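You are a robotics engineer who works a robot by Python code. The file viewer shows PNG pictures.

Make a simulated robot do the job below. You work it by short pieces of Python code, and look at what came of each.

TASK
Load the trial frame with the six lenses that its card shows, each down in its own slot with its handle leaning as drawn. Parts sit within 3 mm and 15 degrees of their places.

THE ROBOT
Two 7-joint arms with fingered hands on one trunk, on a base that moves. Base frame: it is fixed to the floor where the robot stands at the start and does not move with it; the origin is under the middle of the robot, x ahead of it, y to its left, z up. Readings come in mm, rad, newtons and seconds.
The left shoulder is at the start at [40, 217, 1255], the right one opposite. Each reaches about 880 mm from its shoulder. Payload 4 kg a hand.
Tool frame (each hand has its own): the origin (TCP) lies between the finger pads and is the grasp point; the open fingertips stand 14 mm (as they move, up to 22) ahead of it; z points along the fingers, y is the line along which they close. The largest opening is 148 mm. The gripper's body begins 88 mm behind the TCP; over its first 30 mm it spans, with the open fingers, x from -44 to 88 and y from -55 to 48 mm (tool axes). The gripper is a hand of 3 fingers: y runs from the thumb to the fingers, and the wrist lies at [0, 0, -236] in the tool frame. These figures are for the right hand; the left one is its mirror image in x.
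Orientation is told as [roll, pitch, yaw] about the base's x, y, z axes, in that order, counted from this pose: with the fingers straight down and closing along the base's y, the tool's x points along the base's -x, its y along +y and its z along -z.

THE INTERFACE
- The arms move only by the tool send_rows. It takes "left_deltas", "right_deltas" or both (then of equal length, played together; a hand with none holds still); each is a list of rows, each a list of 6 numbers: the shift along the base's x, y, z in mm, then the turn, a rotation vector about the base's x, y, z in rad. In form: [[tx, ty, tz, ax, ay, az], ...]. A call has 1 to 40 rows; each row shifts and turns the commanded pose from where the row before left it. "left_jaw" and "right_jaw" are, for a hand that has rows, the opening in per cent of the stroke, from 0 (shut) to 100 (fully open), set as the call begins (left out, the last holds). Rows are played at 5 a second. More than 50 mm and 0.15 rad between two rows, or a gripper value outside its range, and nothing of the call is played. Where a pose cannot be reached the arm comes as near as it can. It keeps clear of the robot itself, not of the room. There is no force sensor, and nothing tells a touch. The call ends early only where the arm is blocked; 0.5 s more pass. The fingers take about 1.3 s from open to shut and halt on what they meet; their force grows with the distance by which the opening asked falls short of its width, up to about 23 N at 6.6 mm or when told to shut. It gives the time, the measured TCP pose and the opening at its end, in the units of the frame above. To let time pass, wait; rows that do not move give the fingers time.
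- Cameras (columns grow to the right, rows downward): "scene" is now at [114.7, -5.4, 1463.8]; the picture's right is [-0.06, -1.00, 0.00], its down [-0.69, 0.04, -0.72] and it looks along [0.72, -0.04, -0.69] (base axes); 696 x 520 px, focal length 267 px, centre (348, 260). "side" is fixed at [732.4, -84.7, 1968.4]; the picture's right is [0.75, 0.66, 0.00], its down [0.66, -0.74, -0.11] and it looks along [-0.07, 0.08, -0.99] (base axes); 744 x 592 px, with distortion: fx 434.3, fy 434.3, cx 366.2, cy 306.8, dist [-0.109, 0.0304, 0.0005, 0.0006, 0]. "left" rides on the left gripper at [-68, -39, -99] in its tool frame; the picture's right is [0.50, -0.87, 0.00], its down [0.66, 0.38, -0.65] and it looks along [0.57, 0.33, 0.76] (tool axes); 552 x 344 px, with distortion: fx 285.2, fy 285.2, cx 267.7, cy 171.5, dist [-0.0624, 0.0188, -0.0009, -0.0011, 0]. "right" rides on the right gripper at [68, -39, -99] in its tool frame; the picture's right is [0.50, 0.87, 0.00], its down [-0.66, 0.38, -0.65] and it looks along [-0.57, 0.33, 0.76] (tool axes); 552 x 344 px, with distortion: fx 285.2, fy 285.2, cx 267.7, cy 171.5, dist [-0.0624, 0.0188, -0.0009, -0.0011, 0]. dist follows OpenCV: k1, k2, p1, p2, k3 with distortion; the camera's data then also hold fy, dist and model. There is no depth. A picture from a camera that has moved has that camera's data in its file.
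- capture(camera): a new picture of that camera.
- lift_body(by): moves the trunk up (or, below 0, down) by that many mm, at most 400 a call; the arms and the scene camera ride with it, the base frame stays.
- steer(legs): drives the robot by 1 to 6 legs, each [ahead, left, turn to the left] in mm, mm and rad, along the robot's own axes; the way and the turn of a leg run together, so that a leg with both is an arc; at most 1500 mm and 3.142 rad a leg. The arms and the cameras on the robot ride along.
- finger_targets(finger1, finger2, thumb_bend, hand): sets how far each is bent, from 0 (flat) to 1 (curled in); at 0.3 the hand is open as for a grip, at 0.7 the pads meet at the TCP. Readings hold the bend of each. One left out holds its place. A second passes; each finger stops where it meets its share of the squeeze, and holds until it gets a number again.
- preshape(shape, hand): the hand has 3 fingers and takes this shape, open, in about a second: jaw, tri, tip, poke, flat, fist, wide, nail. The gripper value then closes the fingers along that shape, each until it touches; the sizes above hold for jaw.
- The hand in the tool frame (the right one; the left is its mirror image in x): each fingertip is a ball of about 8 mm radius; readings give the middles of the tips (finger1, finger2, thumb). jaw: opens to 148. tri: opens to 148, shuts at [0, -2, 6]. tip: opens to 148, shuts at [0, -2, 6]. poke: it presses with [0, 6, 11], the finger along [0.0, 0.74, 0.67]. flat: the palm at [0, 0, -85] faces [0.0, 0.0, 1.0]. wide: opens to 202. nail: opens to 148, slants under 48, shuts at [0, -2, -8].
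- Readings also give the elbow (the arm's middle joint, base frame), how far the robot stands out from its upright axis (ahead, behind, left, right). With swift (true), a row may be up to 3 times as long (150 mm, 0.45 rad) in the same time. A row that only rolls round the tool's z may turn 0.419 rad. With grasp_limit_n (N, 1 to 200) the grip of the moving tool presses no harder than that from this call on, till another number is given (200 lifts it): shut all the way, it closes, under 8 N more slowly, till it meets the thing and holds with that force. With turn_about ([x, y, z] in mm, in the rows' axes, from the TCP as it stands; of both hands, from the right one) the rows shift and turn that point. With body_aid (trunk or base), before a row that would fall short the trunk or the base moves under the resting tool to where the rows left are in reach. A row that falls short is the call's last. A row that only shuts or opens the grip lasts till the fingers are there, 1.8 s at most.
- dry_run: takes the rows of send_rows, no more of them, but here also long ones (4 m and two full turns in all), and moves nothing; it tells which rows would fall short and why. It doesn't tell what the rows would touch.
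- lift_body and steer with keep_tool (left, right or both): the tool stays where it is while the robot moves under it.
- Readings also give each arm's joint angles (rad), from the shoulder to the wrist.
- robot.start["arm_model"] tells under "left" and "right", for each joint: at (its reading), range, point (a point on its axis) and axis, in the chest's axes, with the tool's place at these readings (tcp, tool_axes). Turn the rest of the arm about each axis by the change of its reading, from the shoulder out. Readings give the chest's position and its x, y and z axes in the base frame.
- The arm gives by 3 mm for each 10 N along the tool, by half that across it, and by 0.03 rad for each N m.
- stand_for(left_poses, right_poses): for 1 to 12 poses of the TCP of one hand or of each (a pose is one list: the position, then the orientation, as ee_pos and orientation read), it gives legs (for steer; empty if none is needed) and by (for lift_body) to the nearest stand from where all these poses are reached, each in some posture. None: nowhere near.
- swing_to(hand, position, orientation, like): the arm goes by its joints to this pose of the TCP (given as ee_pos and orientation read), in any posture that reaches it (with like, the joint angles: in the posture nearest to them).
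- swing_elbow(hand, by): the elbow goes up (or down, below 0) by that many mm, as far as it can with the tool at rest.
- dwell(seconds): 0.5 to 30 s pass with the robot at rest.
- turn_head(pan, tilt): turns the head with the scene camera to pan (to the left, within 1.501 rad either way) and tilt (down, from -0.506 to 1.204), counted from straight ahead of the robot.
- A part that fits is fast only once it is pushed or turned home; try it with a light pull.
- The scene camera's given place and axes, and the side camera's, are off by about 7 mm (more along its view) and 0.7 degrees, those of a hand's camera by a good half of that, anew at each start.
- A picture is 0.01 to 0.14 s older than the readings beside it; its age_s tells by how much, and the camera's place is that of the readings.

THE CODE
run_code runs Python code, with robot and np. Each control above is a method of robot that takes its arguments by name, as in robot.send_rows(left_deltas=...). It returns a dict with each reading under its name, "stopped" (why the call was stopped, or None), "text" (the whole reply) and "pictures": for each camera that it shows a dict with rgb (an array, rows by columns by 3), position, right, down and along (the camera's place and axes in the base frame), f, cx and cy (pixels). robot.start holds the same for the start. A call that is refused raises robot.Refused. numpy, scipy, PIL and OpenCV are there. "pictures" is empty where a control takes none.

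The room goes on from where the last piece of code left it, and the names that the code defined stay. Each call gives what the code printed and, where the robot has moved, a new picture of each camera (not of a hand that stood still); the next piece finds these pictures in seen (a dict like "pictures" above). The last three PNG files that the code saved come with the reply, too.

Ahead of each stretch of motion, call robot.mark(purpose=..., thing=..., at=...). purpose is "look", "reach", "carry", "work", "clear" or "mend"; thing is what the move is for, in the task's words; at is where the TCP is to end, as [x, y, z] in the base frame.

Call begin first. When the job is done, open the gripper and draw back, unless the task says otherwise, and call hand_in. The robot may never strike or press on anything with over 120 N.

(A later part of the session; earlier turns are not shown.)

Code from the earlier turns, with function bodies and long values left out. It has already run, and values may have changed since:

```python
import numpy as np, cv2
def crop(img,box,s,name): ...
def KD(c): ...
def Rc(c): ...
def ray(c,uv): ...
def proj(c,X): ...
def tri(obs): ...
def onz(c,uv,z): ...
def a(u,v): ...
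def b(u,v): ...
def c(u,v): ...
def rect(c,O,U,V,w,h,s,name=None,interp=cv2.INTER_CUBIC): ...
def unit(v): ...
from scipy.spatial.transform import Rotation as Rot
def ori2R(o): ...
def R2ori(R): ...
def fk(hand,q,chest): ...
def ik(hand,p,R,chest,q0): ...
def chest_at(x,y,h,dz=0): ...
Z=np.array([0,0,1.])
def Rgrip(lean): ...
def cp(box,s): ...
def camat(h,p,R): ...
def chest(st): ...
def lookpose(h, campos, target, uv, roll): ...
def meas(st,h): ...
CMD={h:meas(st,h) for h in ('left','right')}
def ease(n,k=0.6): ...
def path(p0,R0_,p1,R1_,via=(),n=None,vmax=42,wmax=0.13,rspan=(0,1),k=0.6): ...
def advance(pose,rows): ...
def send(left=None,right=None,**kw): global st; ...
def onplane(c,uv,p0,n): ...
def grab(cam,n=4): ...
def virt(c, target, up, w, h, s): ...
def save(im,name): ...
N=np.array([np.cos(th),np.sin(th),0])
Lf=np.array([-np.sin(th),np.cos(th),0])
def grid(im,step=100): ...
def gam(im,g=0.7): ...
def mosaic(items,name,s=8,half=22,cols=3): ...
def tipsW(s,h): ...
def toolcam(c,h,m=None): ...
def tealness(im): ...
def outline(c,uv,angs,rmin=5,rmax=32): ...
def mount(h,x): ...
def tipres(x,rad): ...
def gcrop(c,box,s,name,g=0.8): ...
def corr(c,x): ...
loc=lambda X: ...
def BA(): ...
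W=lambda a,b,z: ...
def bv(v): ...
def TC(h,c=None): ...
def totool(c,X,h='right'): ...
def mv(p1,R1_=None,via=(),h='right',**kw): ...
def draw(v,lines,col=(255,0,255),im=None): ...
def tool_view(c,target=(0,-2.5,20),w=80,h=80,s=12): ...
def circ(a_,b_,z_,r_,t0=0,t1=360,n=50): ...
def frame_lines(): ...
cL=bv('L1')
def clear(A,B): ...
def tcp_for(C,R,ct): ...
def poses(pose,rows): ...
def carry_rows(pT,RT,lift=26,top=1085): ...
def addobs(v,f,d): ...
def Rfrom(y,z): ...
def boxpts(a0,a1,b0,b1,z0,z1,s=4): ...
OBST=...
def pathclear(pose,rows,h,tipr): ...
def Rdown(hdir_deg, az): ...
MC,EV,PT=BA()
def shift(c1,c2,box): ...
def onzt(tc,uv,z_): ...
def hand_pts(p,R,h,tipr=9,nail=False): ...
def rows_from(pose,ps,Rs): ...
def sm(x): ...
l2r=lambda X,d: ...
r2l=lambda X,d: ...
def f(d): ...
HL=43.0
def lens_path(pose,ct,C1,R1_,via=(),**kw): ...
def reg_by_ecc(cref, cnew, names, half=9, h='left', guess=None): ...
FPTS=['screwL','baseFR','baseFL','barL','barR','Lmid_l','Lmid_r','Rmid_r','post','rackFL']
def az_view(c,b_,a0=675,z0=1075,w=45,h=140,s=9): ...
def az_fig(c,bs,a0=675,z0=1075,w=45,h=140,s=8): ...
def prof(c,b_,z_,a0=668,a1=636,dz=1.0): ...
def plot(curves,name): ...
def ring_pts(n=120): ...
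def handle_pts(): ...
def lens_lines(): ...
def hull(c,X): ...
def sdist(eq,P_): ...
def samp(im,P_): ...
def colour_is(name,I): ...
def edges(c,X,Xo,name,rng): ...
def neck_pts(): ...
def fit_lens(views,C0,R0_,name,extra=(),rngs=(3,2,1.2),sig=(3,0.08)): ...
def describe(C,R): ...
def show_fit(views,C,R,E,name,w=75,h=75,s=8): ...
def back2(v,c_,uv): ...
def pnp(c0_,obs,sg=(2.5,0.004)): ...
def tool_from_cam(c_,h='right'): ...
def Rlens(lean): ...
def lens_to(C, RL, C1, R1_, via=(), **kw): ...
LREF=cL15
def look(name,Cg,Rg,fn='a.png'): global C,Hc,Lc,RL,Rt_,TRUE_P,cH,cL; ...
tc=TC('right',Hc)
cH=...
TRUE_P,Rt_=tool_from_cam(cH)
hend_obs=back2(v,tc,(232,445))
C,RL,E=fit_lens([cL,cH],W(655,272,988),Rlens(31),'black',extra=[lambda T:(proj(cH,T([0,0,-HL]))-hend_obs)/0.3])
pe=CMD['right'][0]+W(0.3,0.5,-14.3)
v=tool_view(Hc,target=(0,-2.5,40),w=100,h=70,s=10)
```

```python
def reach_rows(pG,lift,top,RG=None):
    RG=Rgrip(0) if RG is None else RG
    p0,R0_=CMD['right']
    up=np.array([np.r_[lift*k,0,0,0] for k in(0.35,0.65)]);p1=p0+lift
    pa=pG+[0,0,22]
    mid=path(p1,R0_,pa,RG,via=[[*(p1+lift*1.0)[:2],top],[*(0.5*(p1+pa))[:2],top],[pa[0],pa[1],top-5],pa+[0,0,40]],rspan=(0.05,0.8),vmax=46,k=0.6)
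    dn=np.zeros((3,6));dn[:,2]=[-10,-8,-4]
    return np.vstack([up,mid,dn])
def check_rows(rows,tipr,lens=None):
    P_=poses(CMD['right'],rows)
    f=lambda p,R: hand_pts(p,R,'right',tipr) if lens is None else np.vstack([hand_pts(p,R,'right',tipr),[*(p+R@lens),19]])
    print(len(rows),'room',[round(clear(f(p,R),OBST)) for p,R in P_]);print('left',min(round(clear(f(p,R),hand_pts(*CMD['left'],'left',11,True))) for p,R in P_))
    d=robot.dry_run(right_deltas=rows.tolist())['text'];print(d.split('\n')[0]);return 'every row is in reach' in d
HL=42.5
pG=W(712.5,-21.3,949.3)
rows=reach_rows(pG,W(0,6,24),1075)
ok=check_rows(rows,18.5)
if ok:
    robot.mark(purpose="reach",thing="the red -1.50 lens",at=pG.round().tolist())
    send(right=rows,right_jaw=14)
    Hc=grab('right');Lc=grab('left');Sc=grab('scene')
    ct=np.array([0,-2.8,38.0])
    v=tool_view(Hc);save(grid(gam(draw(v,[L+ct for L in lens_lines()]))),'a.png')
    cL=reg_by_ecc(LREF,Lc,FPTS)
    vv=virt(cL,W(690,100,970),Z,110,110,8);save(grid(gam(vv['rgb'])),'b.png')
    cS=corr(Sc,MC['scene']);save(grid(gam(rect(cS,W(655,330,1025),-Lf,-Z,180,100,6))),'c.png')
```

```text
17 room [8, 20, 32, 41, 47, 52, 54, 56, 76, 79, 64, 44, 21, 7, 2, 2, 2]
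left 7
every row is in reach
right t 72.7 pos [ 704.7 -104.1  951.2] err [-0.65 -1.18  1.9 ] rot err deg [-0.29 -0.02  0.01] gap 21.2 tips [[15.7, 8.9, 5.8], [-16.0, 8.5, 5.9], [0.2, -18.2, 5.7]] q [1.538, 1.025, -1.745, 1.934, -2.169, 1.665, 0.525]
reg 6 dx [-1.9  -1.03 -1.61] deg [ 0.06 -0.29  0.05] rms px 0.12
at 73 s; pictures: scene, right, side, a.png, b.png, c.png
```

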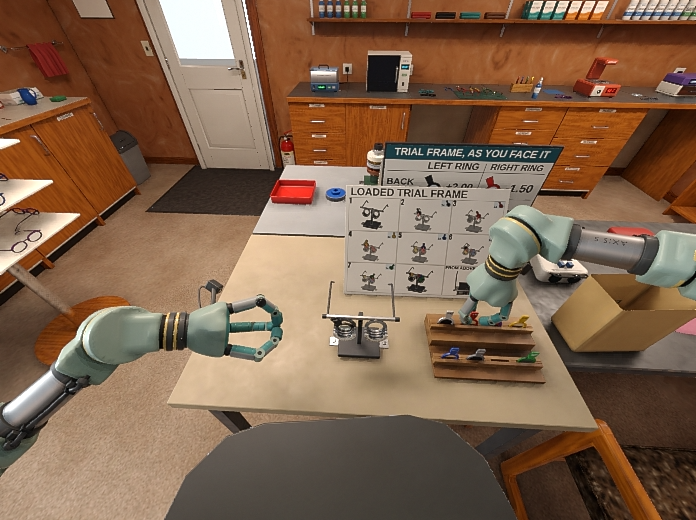

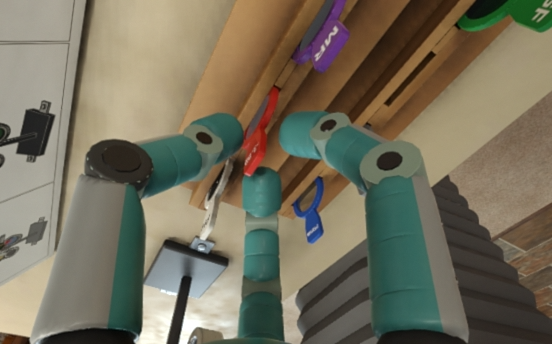

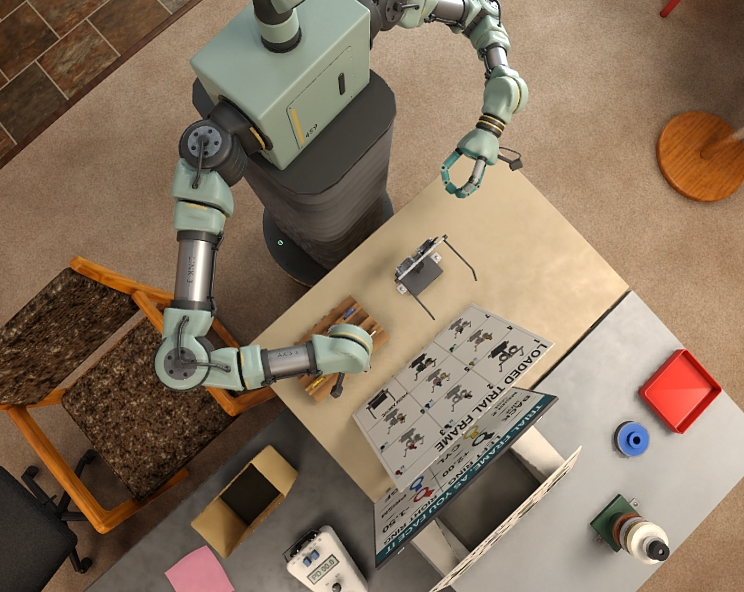

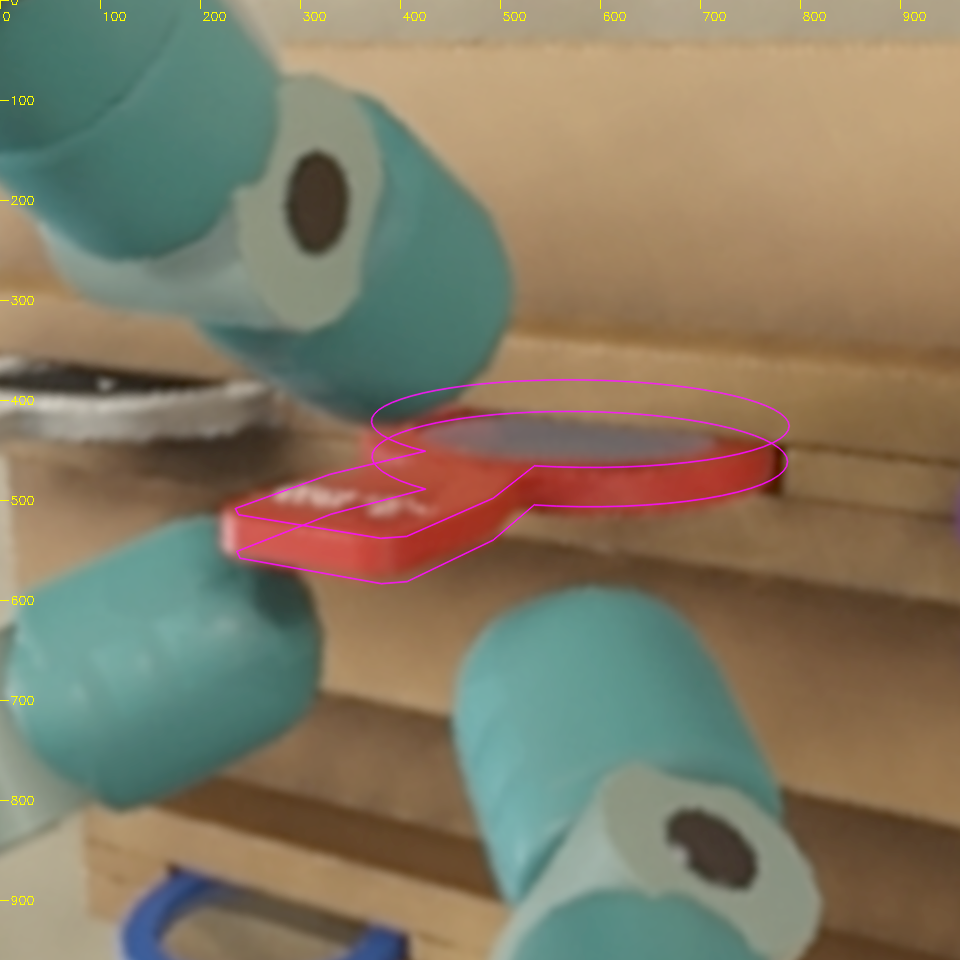

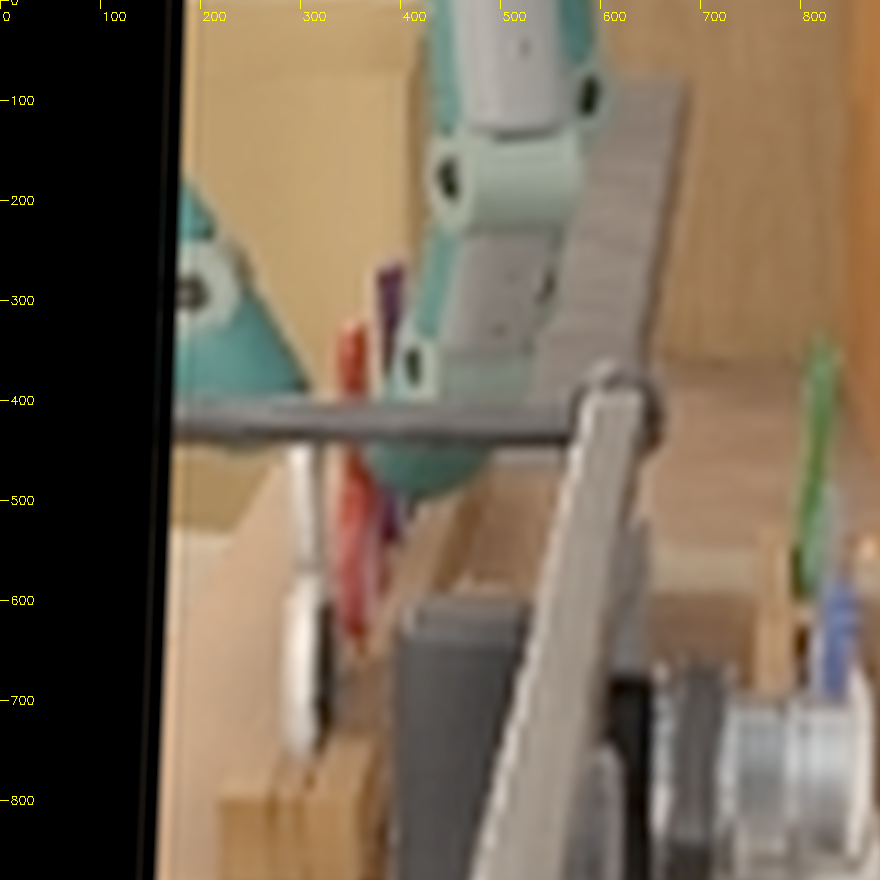

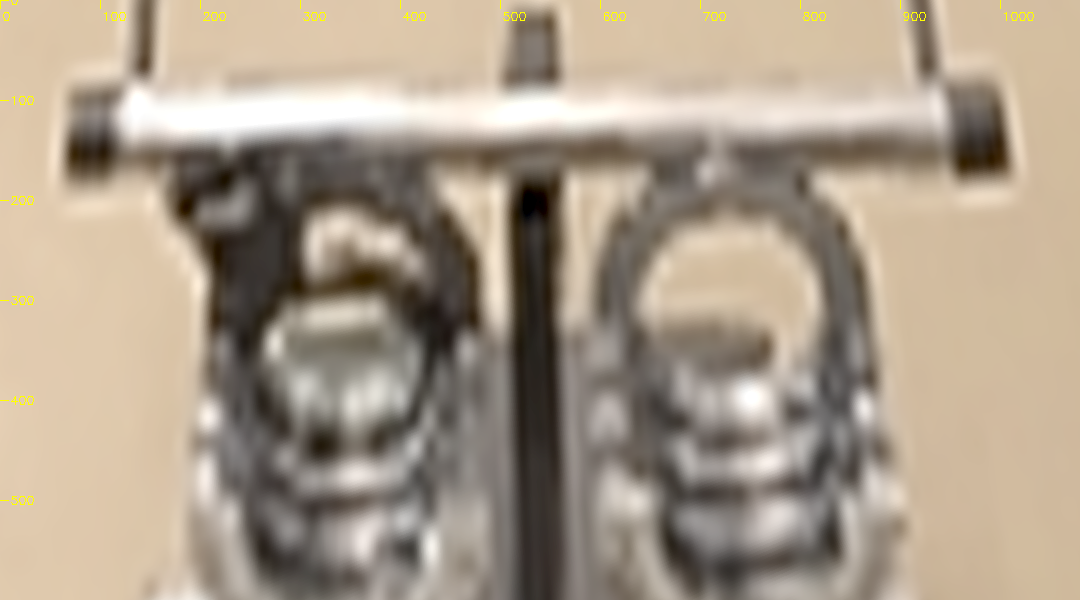

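```python
send(right=np.zeros((1,6)),right_jaw=0,grasp_limit_n=6)
Hc=grab('right');Lc=grab('left');cL=reg_by_ecc(LREF,Lc,FPTS)
v=tool_view(Hc);save(grid(gam(draw(v,[L+ct for L in lens_lines()]))),'a.png')
save(az_fig(cL,[293,272,206],z0=1030,h=95),'b.png')
```

```text
right t 74.2 pos [ 705.1 -102.8  949.4] err [-0.25  0.12  0.1 ] rot err deg [-0.29 -0.02  0.01] gap 5.4 tips [[6.8, 5.2, 4.9], [-6.0, 5.2, 5.0], [-0.2, -10.2, 5.3]] q [1.536, 1.025, -1.745, 1.932, -2.171, 1.663, 0.525]
reg 6 dx [-1.94 -1.11 -1.57] deg [ 0.06 -0.29  0.05] rms px 0.11
at 74 s; pictures: scene, right, side, a.png, b.png
```

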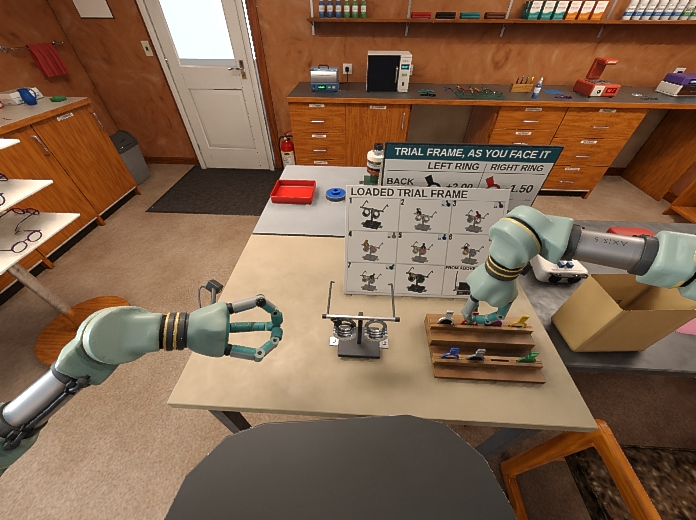

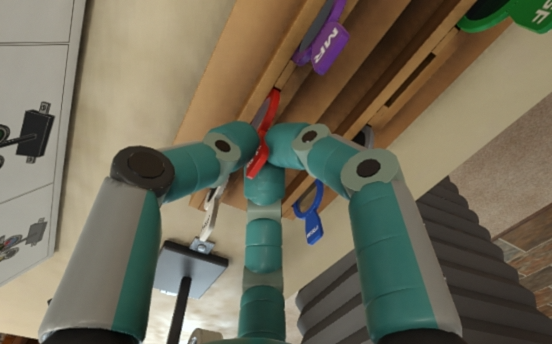

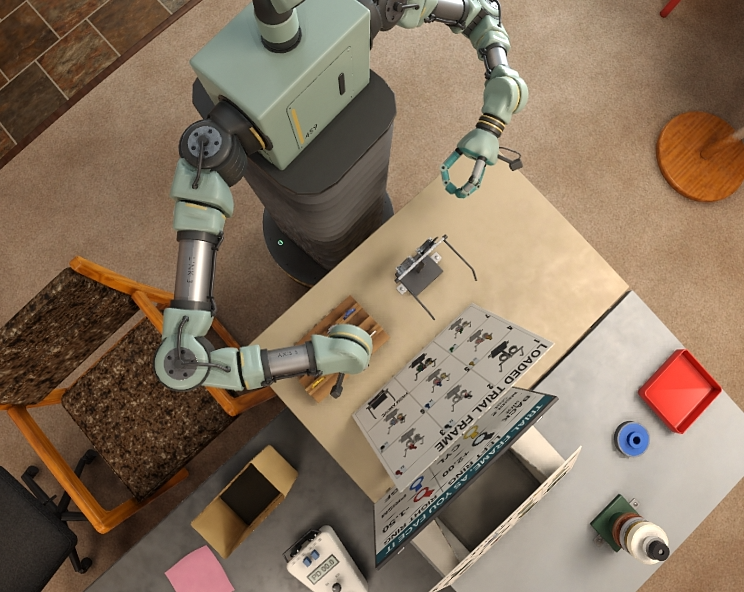

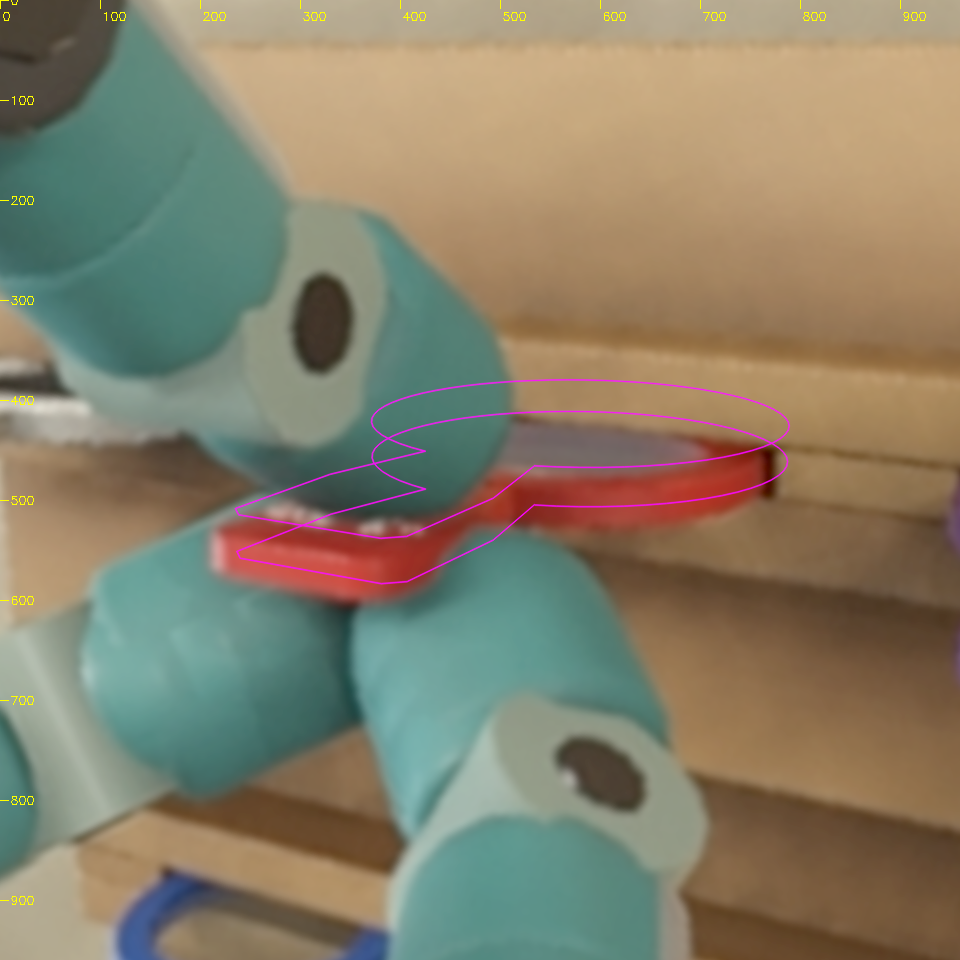

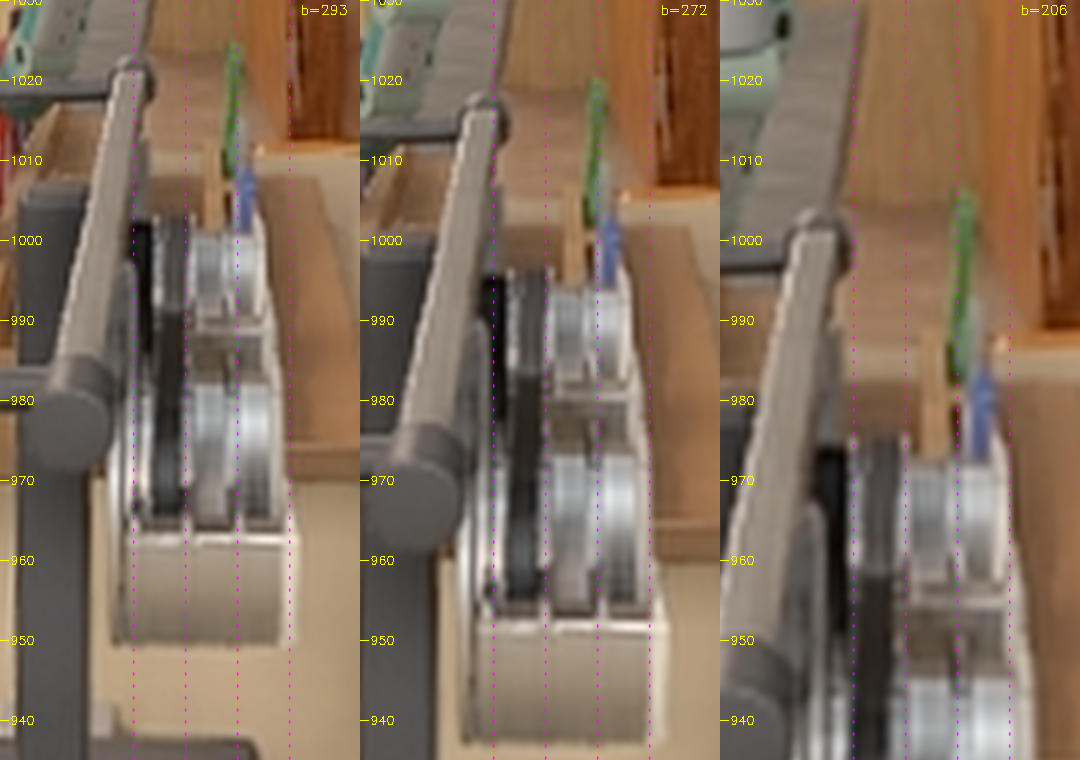

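```python
def carry2(ct,C1,R1_,top=1050,lift=25):
    p0,R0_=CMD['right'];up=np.zeros((3,6));up[:,2]=np.array([5,8.5,11.5])*lift/25
    pose=advance(CMD['right'],up);c1=pose[0]+R0_@ct
    rest=lens_path(pose,ct,C1,R1_,via=[[c1[0],c1[1],top-10],[c1[0],c1[1],top],[*(0.5*(c1+C1))[:2],top],[*(C1-Lf*10)[:2],top],[C1[0],C1[1],top-10]],rspan=(0.25,0.9),vmax=34,k=0.65)
    return np.vstack([up,rest])
ct=np.array([-2.5,-1.8,37.0]);OFF=W(1.6,-2.3,3.0)
rows=carry2(ct,W(652,206.6,996)-OFF,Rlens(29),top=1045)
if check_rows(rows,9,lens=ct):
    print([loc(p+R@ct).round().tolist() for p,R in poses(CMD['right'],rows)])
```

```text
17 room [-16, -18, -16, -17, -9, 12, 36, 54, 64, 71, 54, 34, 26, 20, 10, -4, -10]
left 83
every row is in reach
[[714.0, -19.0, 917.0], [714.0, -19.0, 926.0], [714.0, -19.0, 937.0], [714.0, -19.0, 948.0], [714.0, -18.0, 965.0], [714.0, -17.0, 986.0], [711.0, -8.0, 1010.0], [705.0, 13.0, 1027.0], [697.0, 42.0, 1036.0], [688.0, 73.0, 1040.0], [679.0, 104.0, 1041.0], [670.0, 134.0, 1040.0], [663.0, 162.0, 1037.0], [656.0, 186.0, 1031.0], [652.0, 203.0, 1019.0], [650.0, 208.0, 1004.0], [650.0, 209.0, 993.0]]
at 74 s; pictures: scene, side
```

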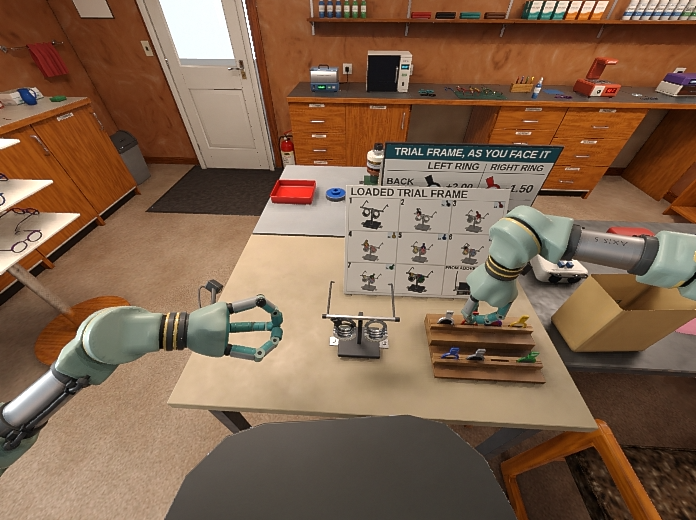

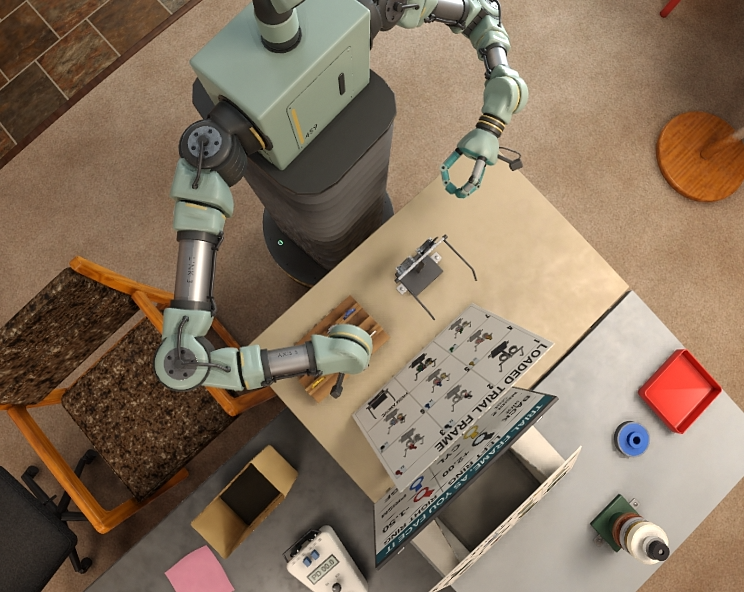

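```python
robot.mark(purpose="carry",thing="the red -1.50 lens to the right ring's back slot",at=advance(CMD['right'],rows)[0].round().tolist())
send(right=rows)
look('red',None,None)
save(az_fig(cL,[228,206,186],z0=1050,h=105),'a.png')
v=tool_view(Hc,target=(0,-2.5,40),w=110,h=80,s=10);save(grid(gam(draw(v,[L+ct for L in lens_lines()]))),'b.png')
```

```text
right t 78.6 pos [ 671.   149.1 1029.1] err [0.91 0.36 2.53] rot err deg [-0.19 -0.18  0.01] gap 4.8 tips [[8.5, 5.2, 4.6], [-6.9, 3.4, 5.2], [-0.2, -10.2, 5.3]] q [1.749, 0.093, -1.847, 1.756, -2.171, 2.243, 0.922]
reg 6 dx [ 1.02 -1.11  0.41] deg [-0.04 -0.23  0.02] rms px 0.11
at 79 s; pictures: scene, right, side, a.png, b.png
```

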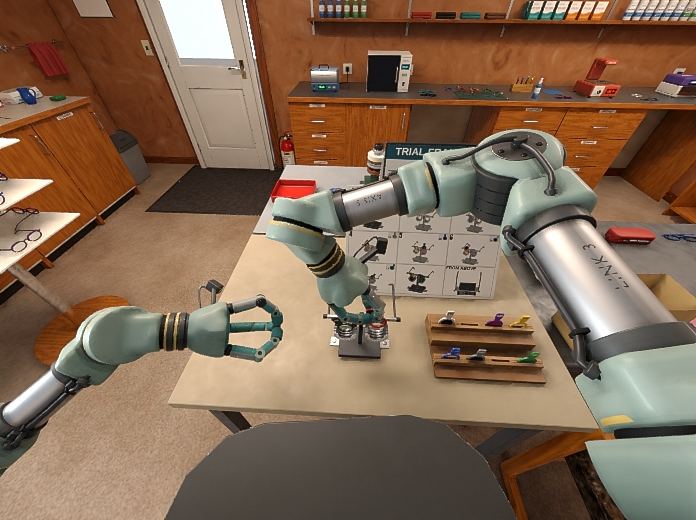

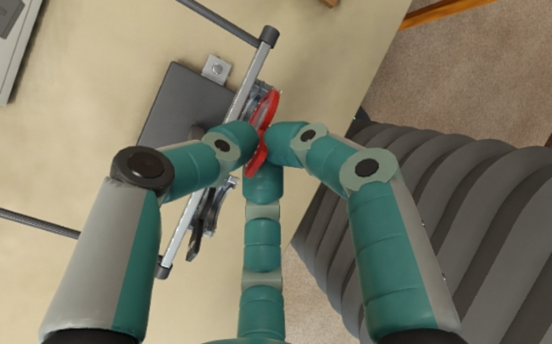

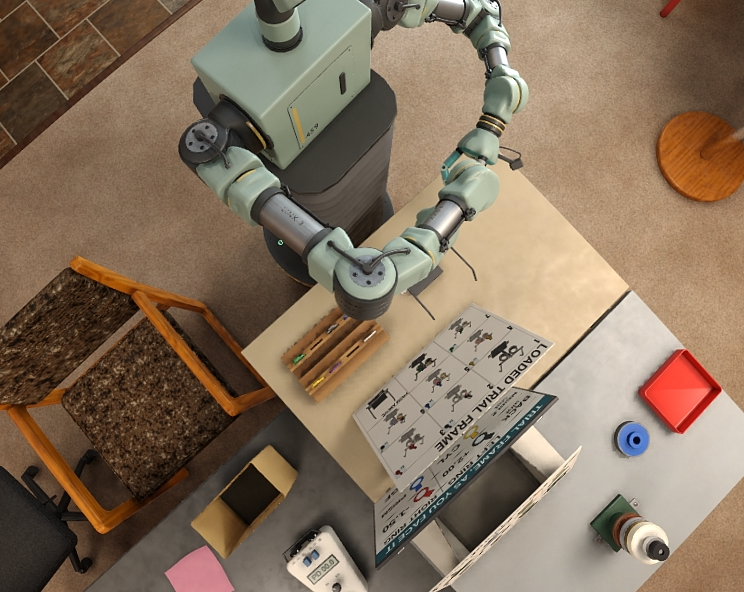

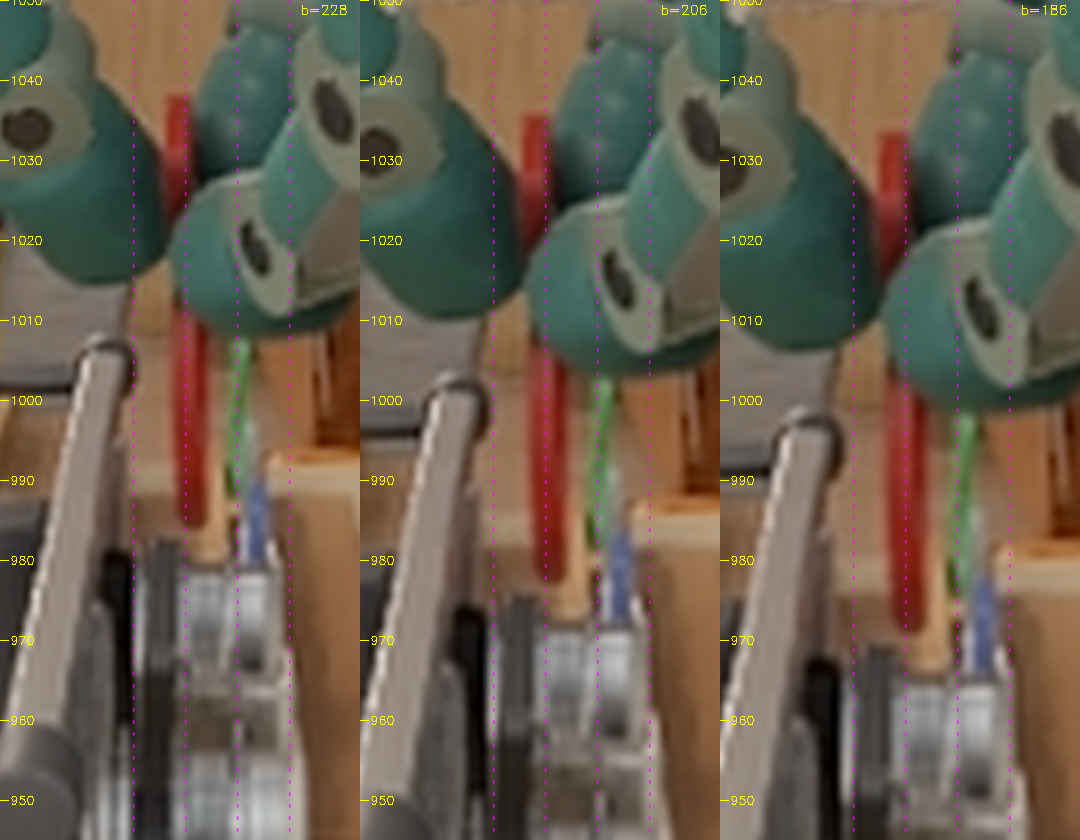

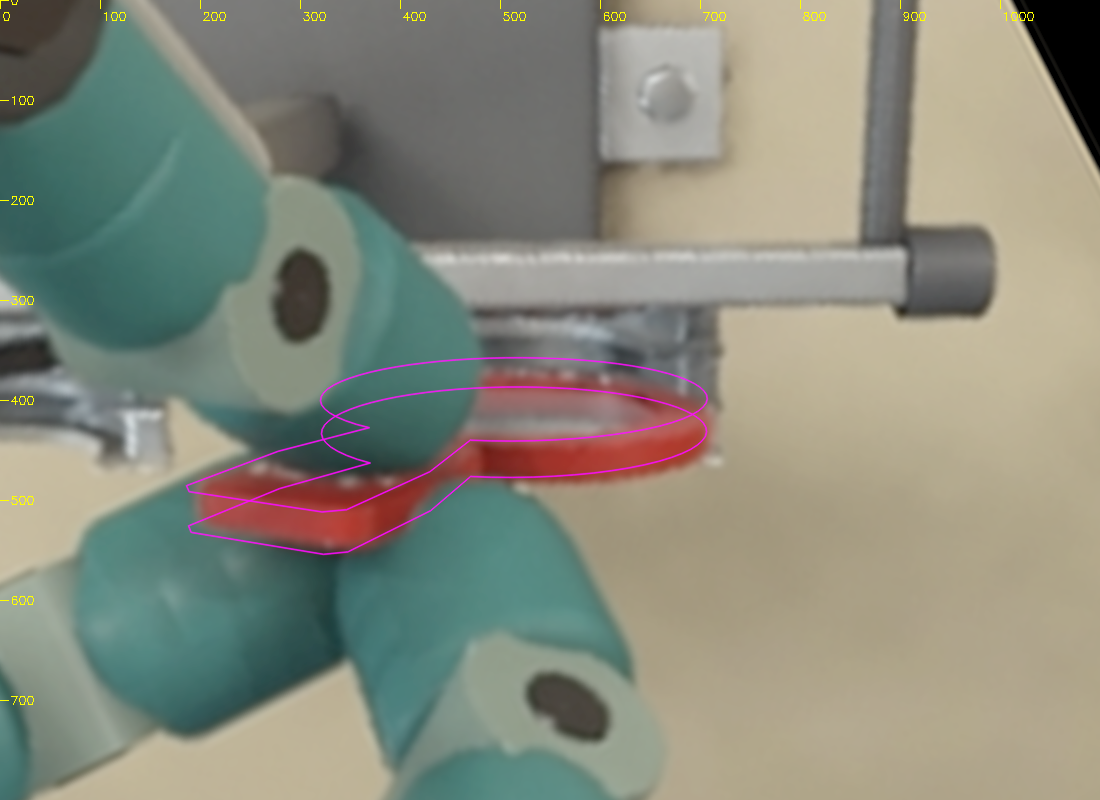

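```python
tc=TC('right',Hc)
def refine_pt(c_,uv,name=None): return np.array(uv,float)
cH=pnp(corr(Hc,MC['right']),[(PT[k],back2(v,tc,uv)) for k,uv in dict(screwR=(668,95),barR=(948,272)).items()]+[(PT['barL'],np.array([163.3,268.0])),(W(642.3,228,965.3),back2(v,tc,(143,432)))])
TRUE_P,Rt_=tool_from_cam(cH);print('true TCP - cmd',loc(TRUE_P-CMD['right'][0]))
hend_obs=back2(v,tc,(276,521))
C,RL,E=fit_lens([cL,cH],W(651.5,206,997),Rlens(28),'red',extra=[lambda T:(proj(cH,T([0,0,-HL]))-hend_obs)/0.5])
describe(C,RL);print('in tool',Rt_.T@(C-TRUE_P),np.degrees(Rot.from_matrix(Rt_.T@RL).as_rotvec()))
show_fit([cL,cH],C,RL,E,'a.png')
vb=virt(cH,W(655,280,975),N,90,50,11)
im=gam(vb['rgb'])
for l_,col in((30,(255,0,255)),(38,(0,255,0))): im=draw(vb,[W(654.5,272,965.2)+L@Rlens(l_).T for L in lens_lines()[:1]],col,im)
for k in('barL',): cv2.circle(im,tuple(np.round(proj(vb,PT[k])).astype(int).tolist()),4,(255,255,0),1)
save(np.vstack([im,gam(vb['rgb'])]),'b.png')
```

```text
pnp dx [-0.17  0.23 -3.72] [-0.09 -0.08  0.1 ] [  0.1  -0.2  -0.4   0.3  -0.1   0.3  14.8 -30.5]
true TCP - cmd [ 1.81 -0.6   5.41]
edges [32, 5, 56, 12] rms 0.32
lens centre [651.31 208.14 999.76] lean(left+) 26.4 normal.b deg -1.37 normal.z deg -2.16
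in tool [-1.83 -0.85 35.9 ] [-2.63 -2.82  0.19]
at 79 s; pictures: a.png, b.png
```

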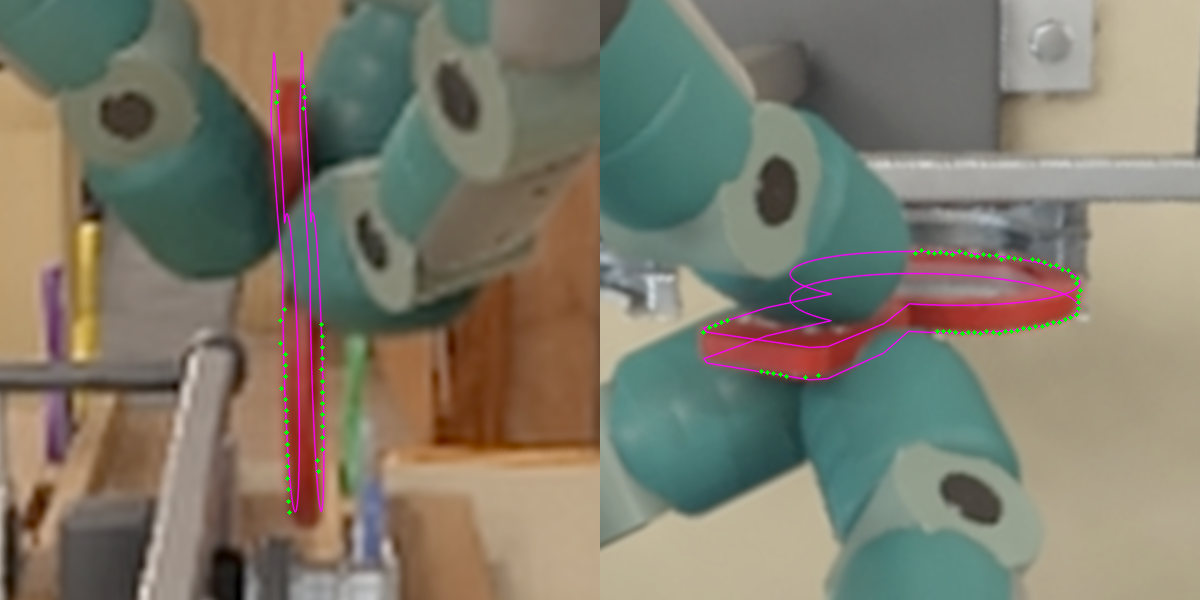

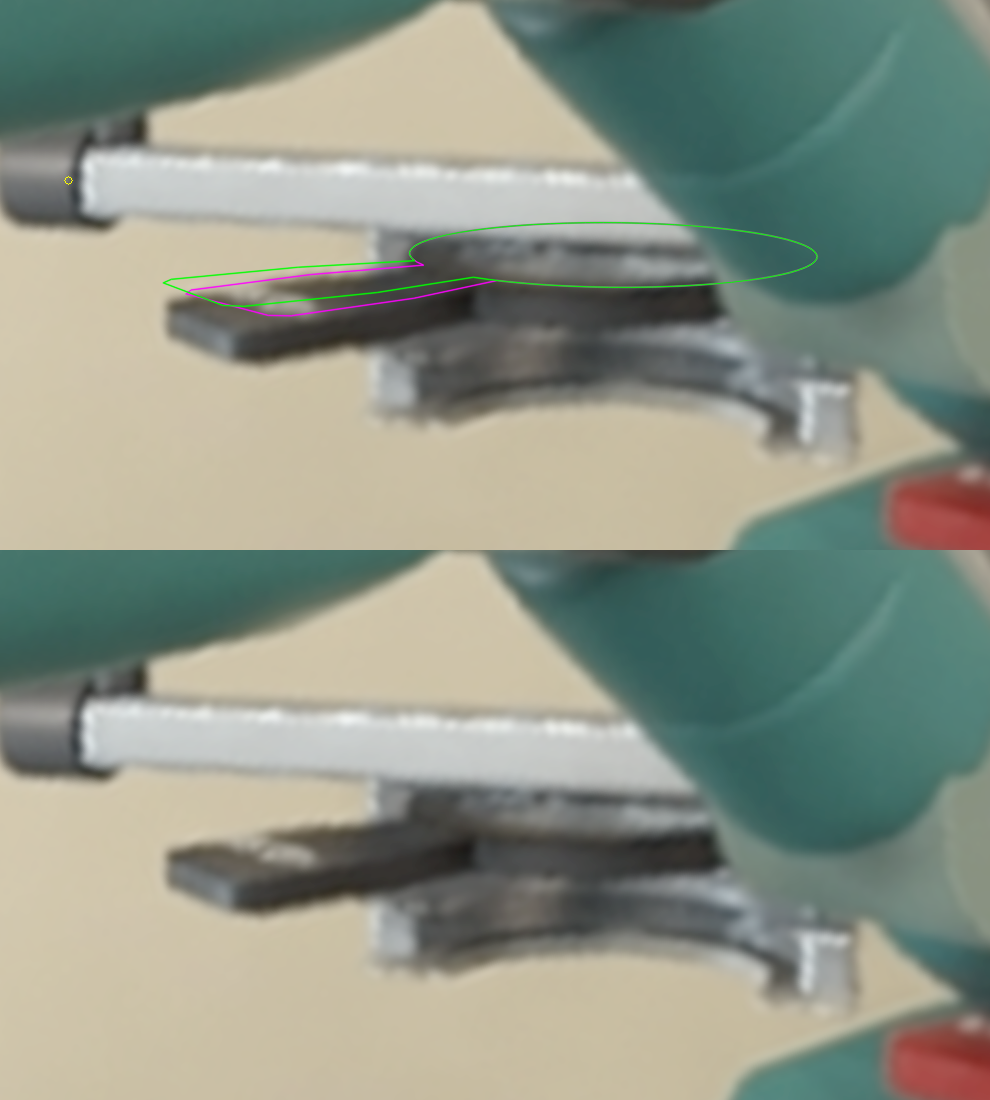

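```python
def sil(c_,X3,Xm):   # world point X3 (picked in a rectified view) lies on the outline of the model part Xm
    uv=proj(c_,X3)[None];return lambda T:sdist(hull(c_,T(Xm))[1],uv)/0.15
cH=pnp(corr(Hc,MC['right']),[(PT[k],back2(v,tc,uv)) for k,uv in dict(screwR=(668,95),barR=(948,272)).items()]+[(W(642.05,250.6,965.3),back2(v,tc,(143,432))),(W(642.05,293.6,965.3),back2(vb,cH,(397,378))),(W(639,184,965.5),back2(v,tc,(712,460)))])
TRUE_P,Rt_=tool_from_cam(cH);print('true TCP - cmd',loc(TRUE_P-CMD['right'][0]))
HL=42.0
C,RL,E=fit_lens([cL,cH],W(651.5,206,997),Rlens(27),'red',extra=[lambda T:(proj(cH,T([0,0,-HL]))-hend_obs)/0.5,sil(cL,W(651.2,206,977),ring_pts()),sil(cL,W(652.7,228,1037.9),handle_pts())])
describe(C,RL);print('in tool',Rt_.T@(C-TRUE_P),np.degrees(Rot.from_matrix(Rt_.T@RL).as_rotvec()))
show_fit([cL,cH],C,RL,E,'a.png')
```

```text
pnp dx [-0.14 -0.12 -2.33] [-0.12 -0.07  0.23] [ 0.1 -0.4 -0.1 -0.1  1.  -0.4  0.   0.6 -1.   0.5]
true TCP - cmd [ 1.52 -0.79  4.02]
edges [33, 7, 55, 10] rms 0.43
lens centre [650.95 207.91 997.53] lean(left+) 27.1 normal.b deg -1.46 normal.z deg -1.78
in tool [-2.17 -0.72 36.65] [-2.43 -2.08  0.52]
at 79 s; pictures: a.png
```

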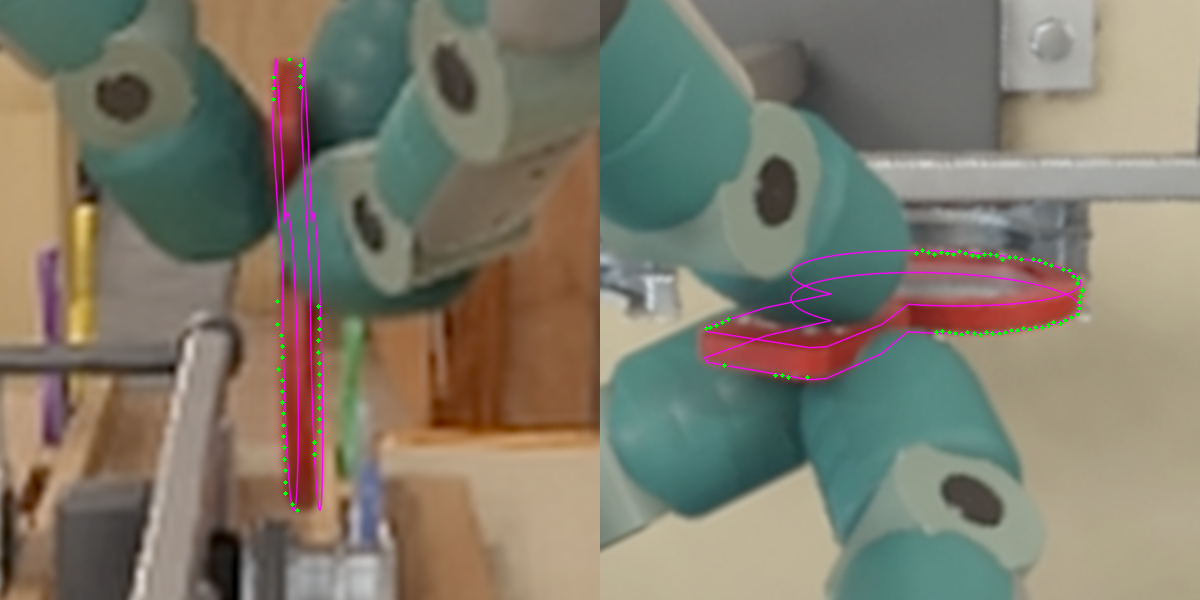

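```python
C=W(651.2,207.7,997.1)
rows=lens_to(C,RL,W(655.3,206.6,976.0),Rlens(25.5),via=[W(655.3,206.6,995),W(655.3,206.6,990)],vmax=5.5,rspan=(0,0.45))
robot.mark(purpose="carry",thing="the red -1.50 lens into the right ring's back slot",at=advance(CMD['right'],rows)[0].round().tolist())
send(right=rows)
look('red',None,None)
save(az_fig(cL,[228,206,186],z0=1030,h=95),'a.png')
v=tool_view(Hc,target=(0,-2.5,40),w=110,h=80,s=10);save(grid(gam(v['rgb'])),'b.png')
```

```text
right t 80.2 pos [ 673.2  145.6 1008.3] err [ 0.71 -0.78  2.45] rot err deg [-0.22 -0.34  0.13] gap 4.8 tips [[8.5, 5.2, 4.6], [-6.9, 3.4, 5.2], [-0.2, -10.2, 5.3]] q [1.71, 0.113, -1.855, 1.803, -2.224, 2.194, 0.972]
reg 6 dx [ 0.82 -1.18 -0.01] deg [-0.02 -0.26  0.01] rms px 0.06
at 80 s; pictures: scene, right, side, a.png, b.png
```

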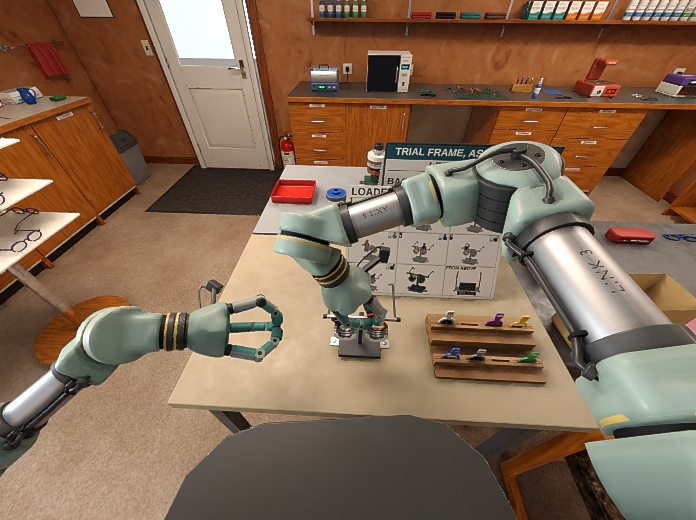

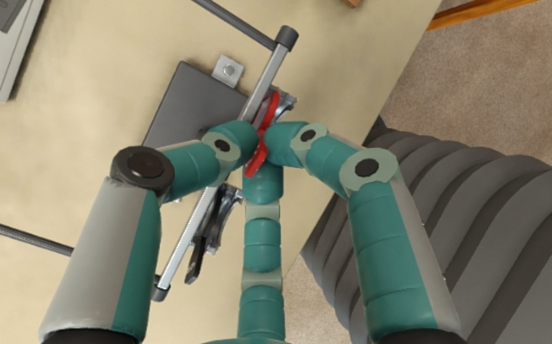

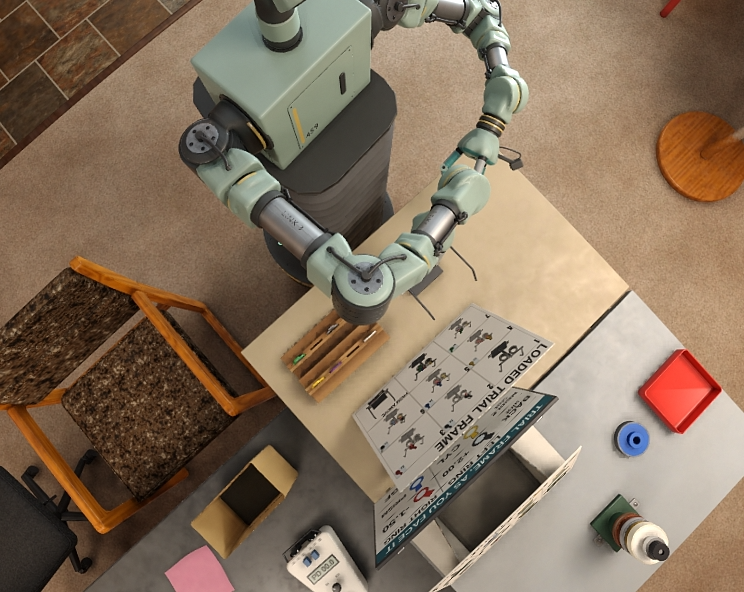

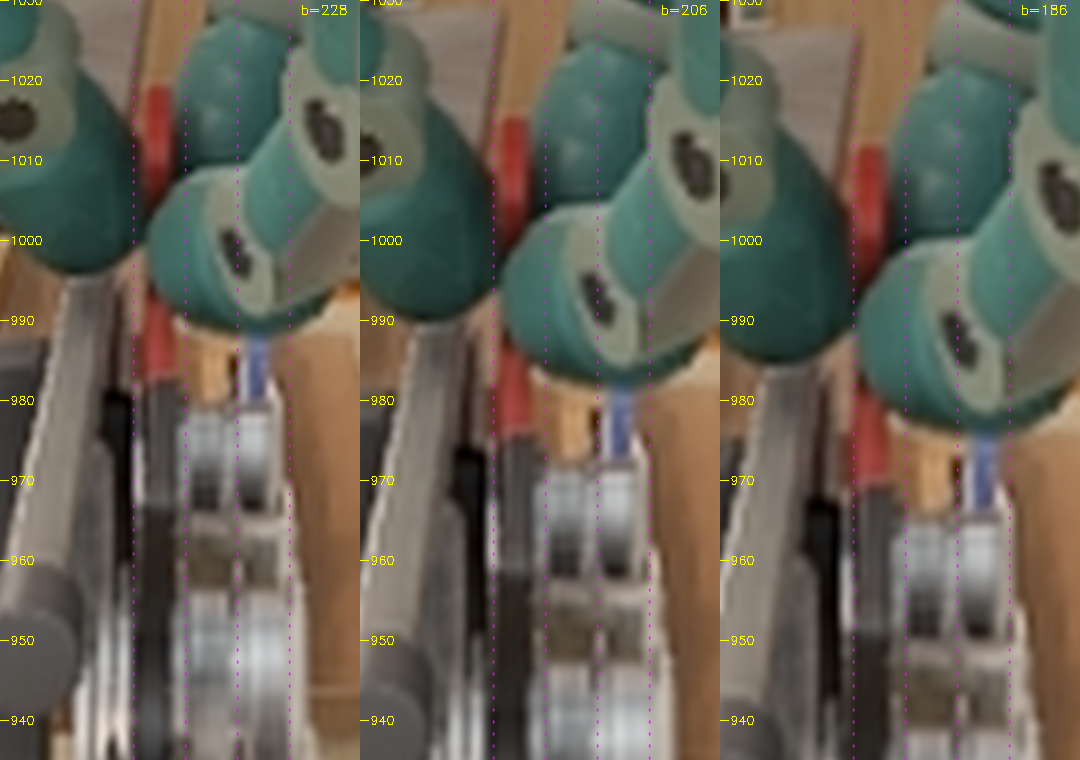

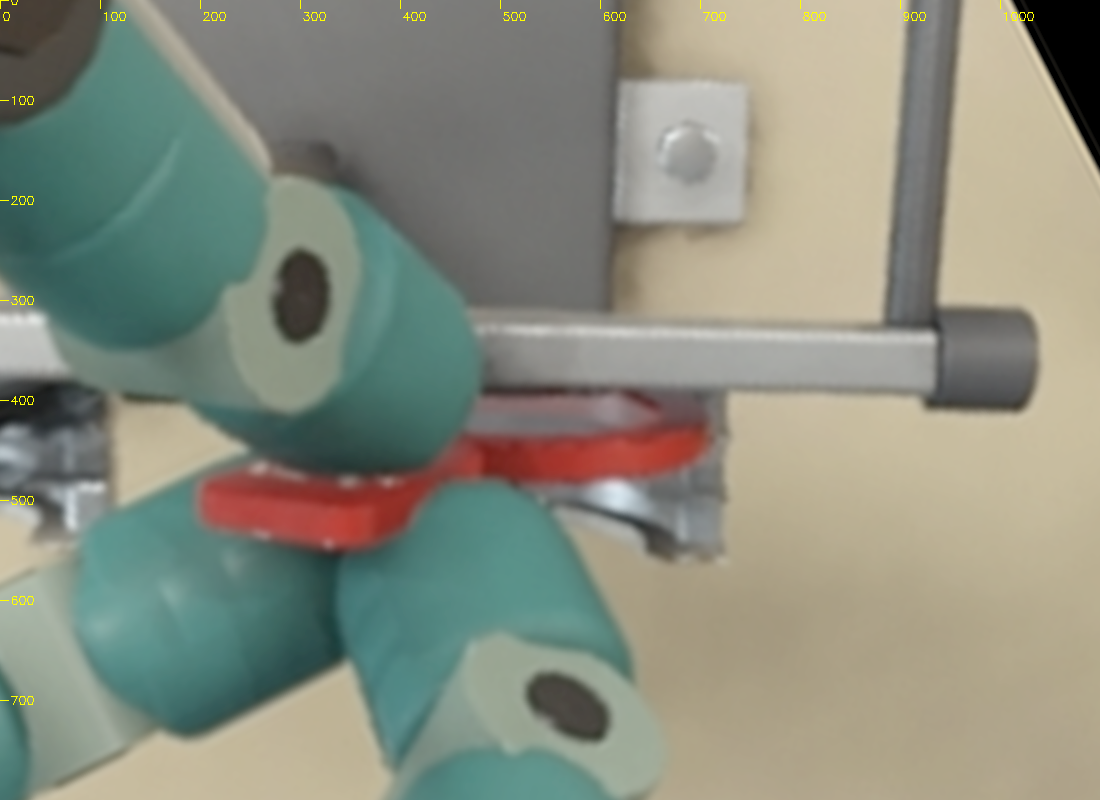

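```python
mv(CMD['right'][0]+W(-0.3,0.5,-1.6))
robot.mark(purpose="clear",thing="the red -1.50 lens",at=CMD['right'][0].round().tolist())
send(right=np.zeros((1,6)),right_jaw=9)
look('red',None,None)
save(az_fig(cL,[228,206,186],z0=1030,h=95),'a.png')
v=tool_view(Hc,target=(0,-2.5,40),w=110,h=80,s=10);save(grid(gam(v['rgb'])),'b.png')
```

```text
right t 81.0 pos [ 672.2  146.1 1007.2] err [-0.04 -0.81  2.95] rot err deg [-0.23 -0.44  0.13] gap 4.9 tips [[8.5, 5.2, 4.6], [-6.9, 3.4, 5.2], [-0.2, -10.2, 5.3]] q [1.709, 0.11, -1.855, 1.801, -2.227, 2.194, 0.976]
right t 82.5 pos [ 672.8  146.8 1007.4] err [ 0.56 -0.11  3.15] rot err deg [-0.22 -0.34  0.02] gap 13.3 tips [[11.2, 6.7, 5.4], [-9.9, 6.5, 5.4], [0.8, -13.1, 5.1]] q [1.709, 0.11, -1.857, 1.799, -2.225, 2.192, 0.974]
reg 5 dx [ 0.6  -1.17  0.05] deg [-0.   -0.33 -0.06] rms px 0.12
at 82 s; pictures: scene, right, side, a.png, b.png
```

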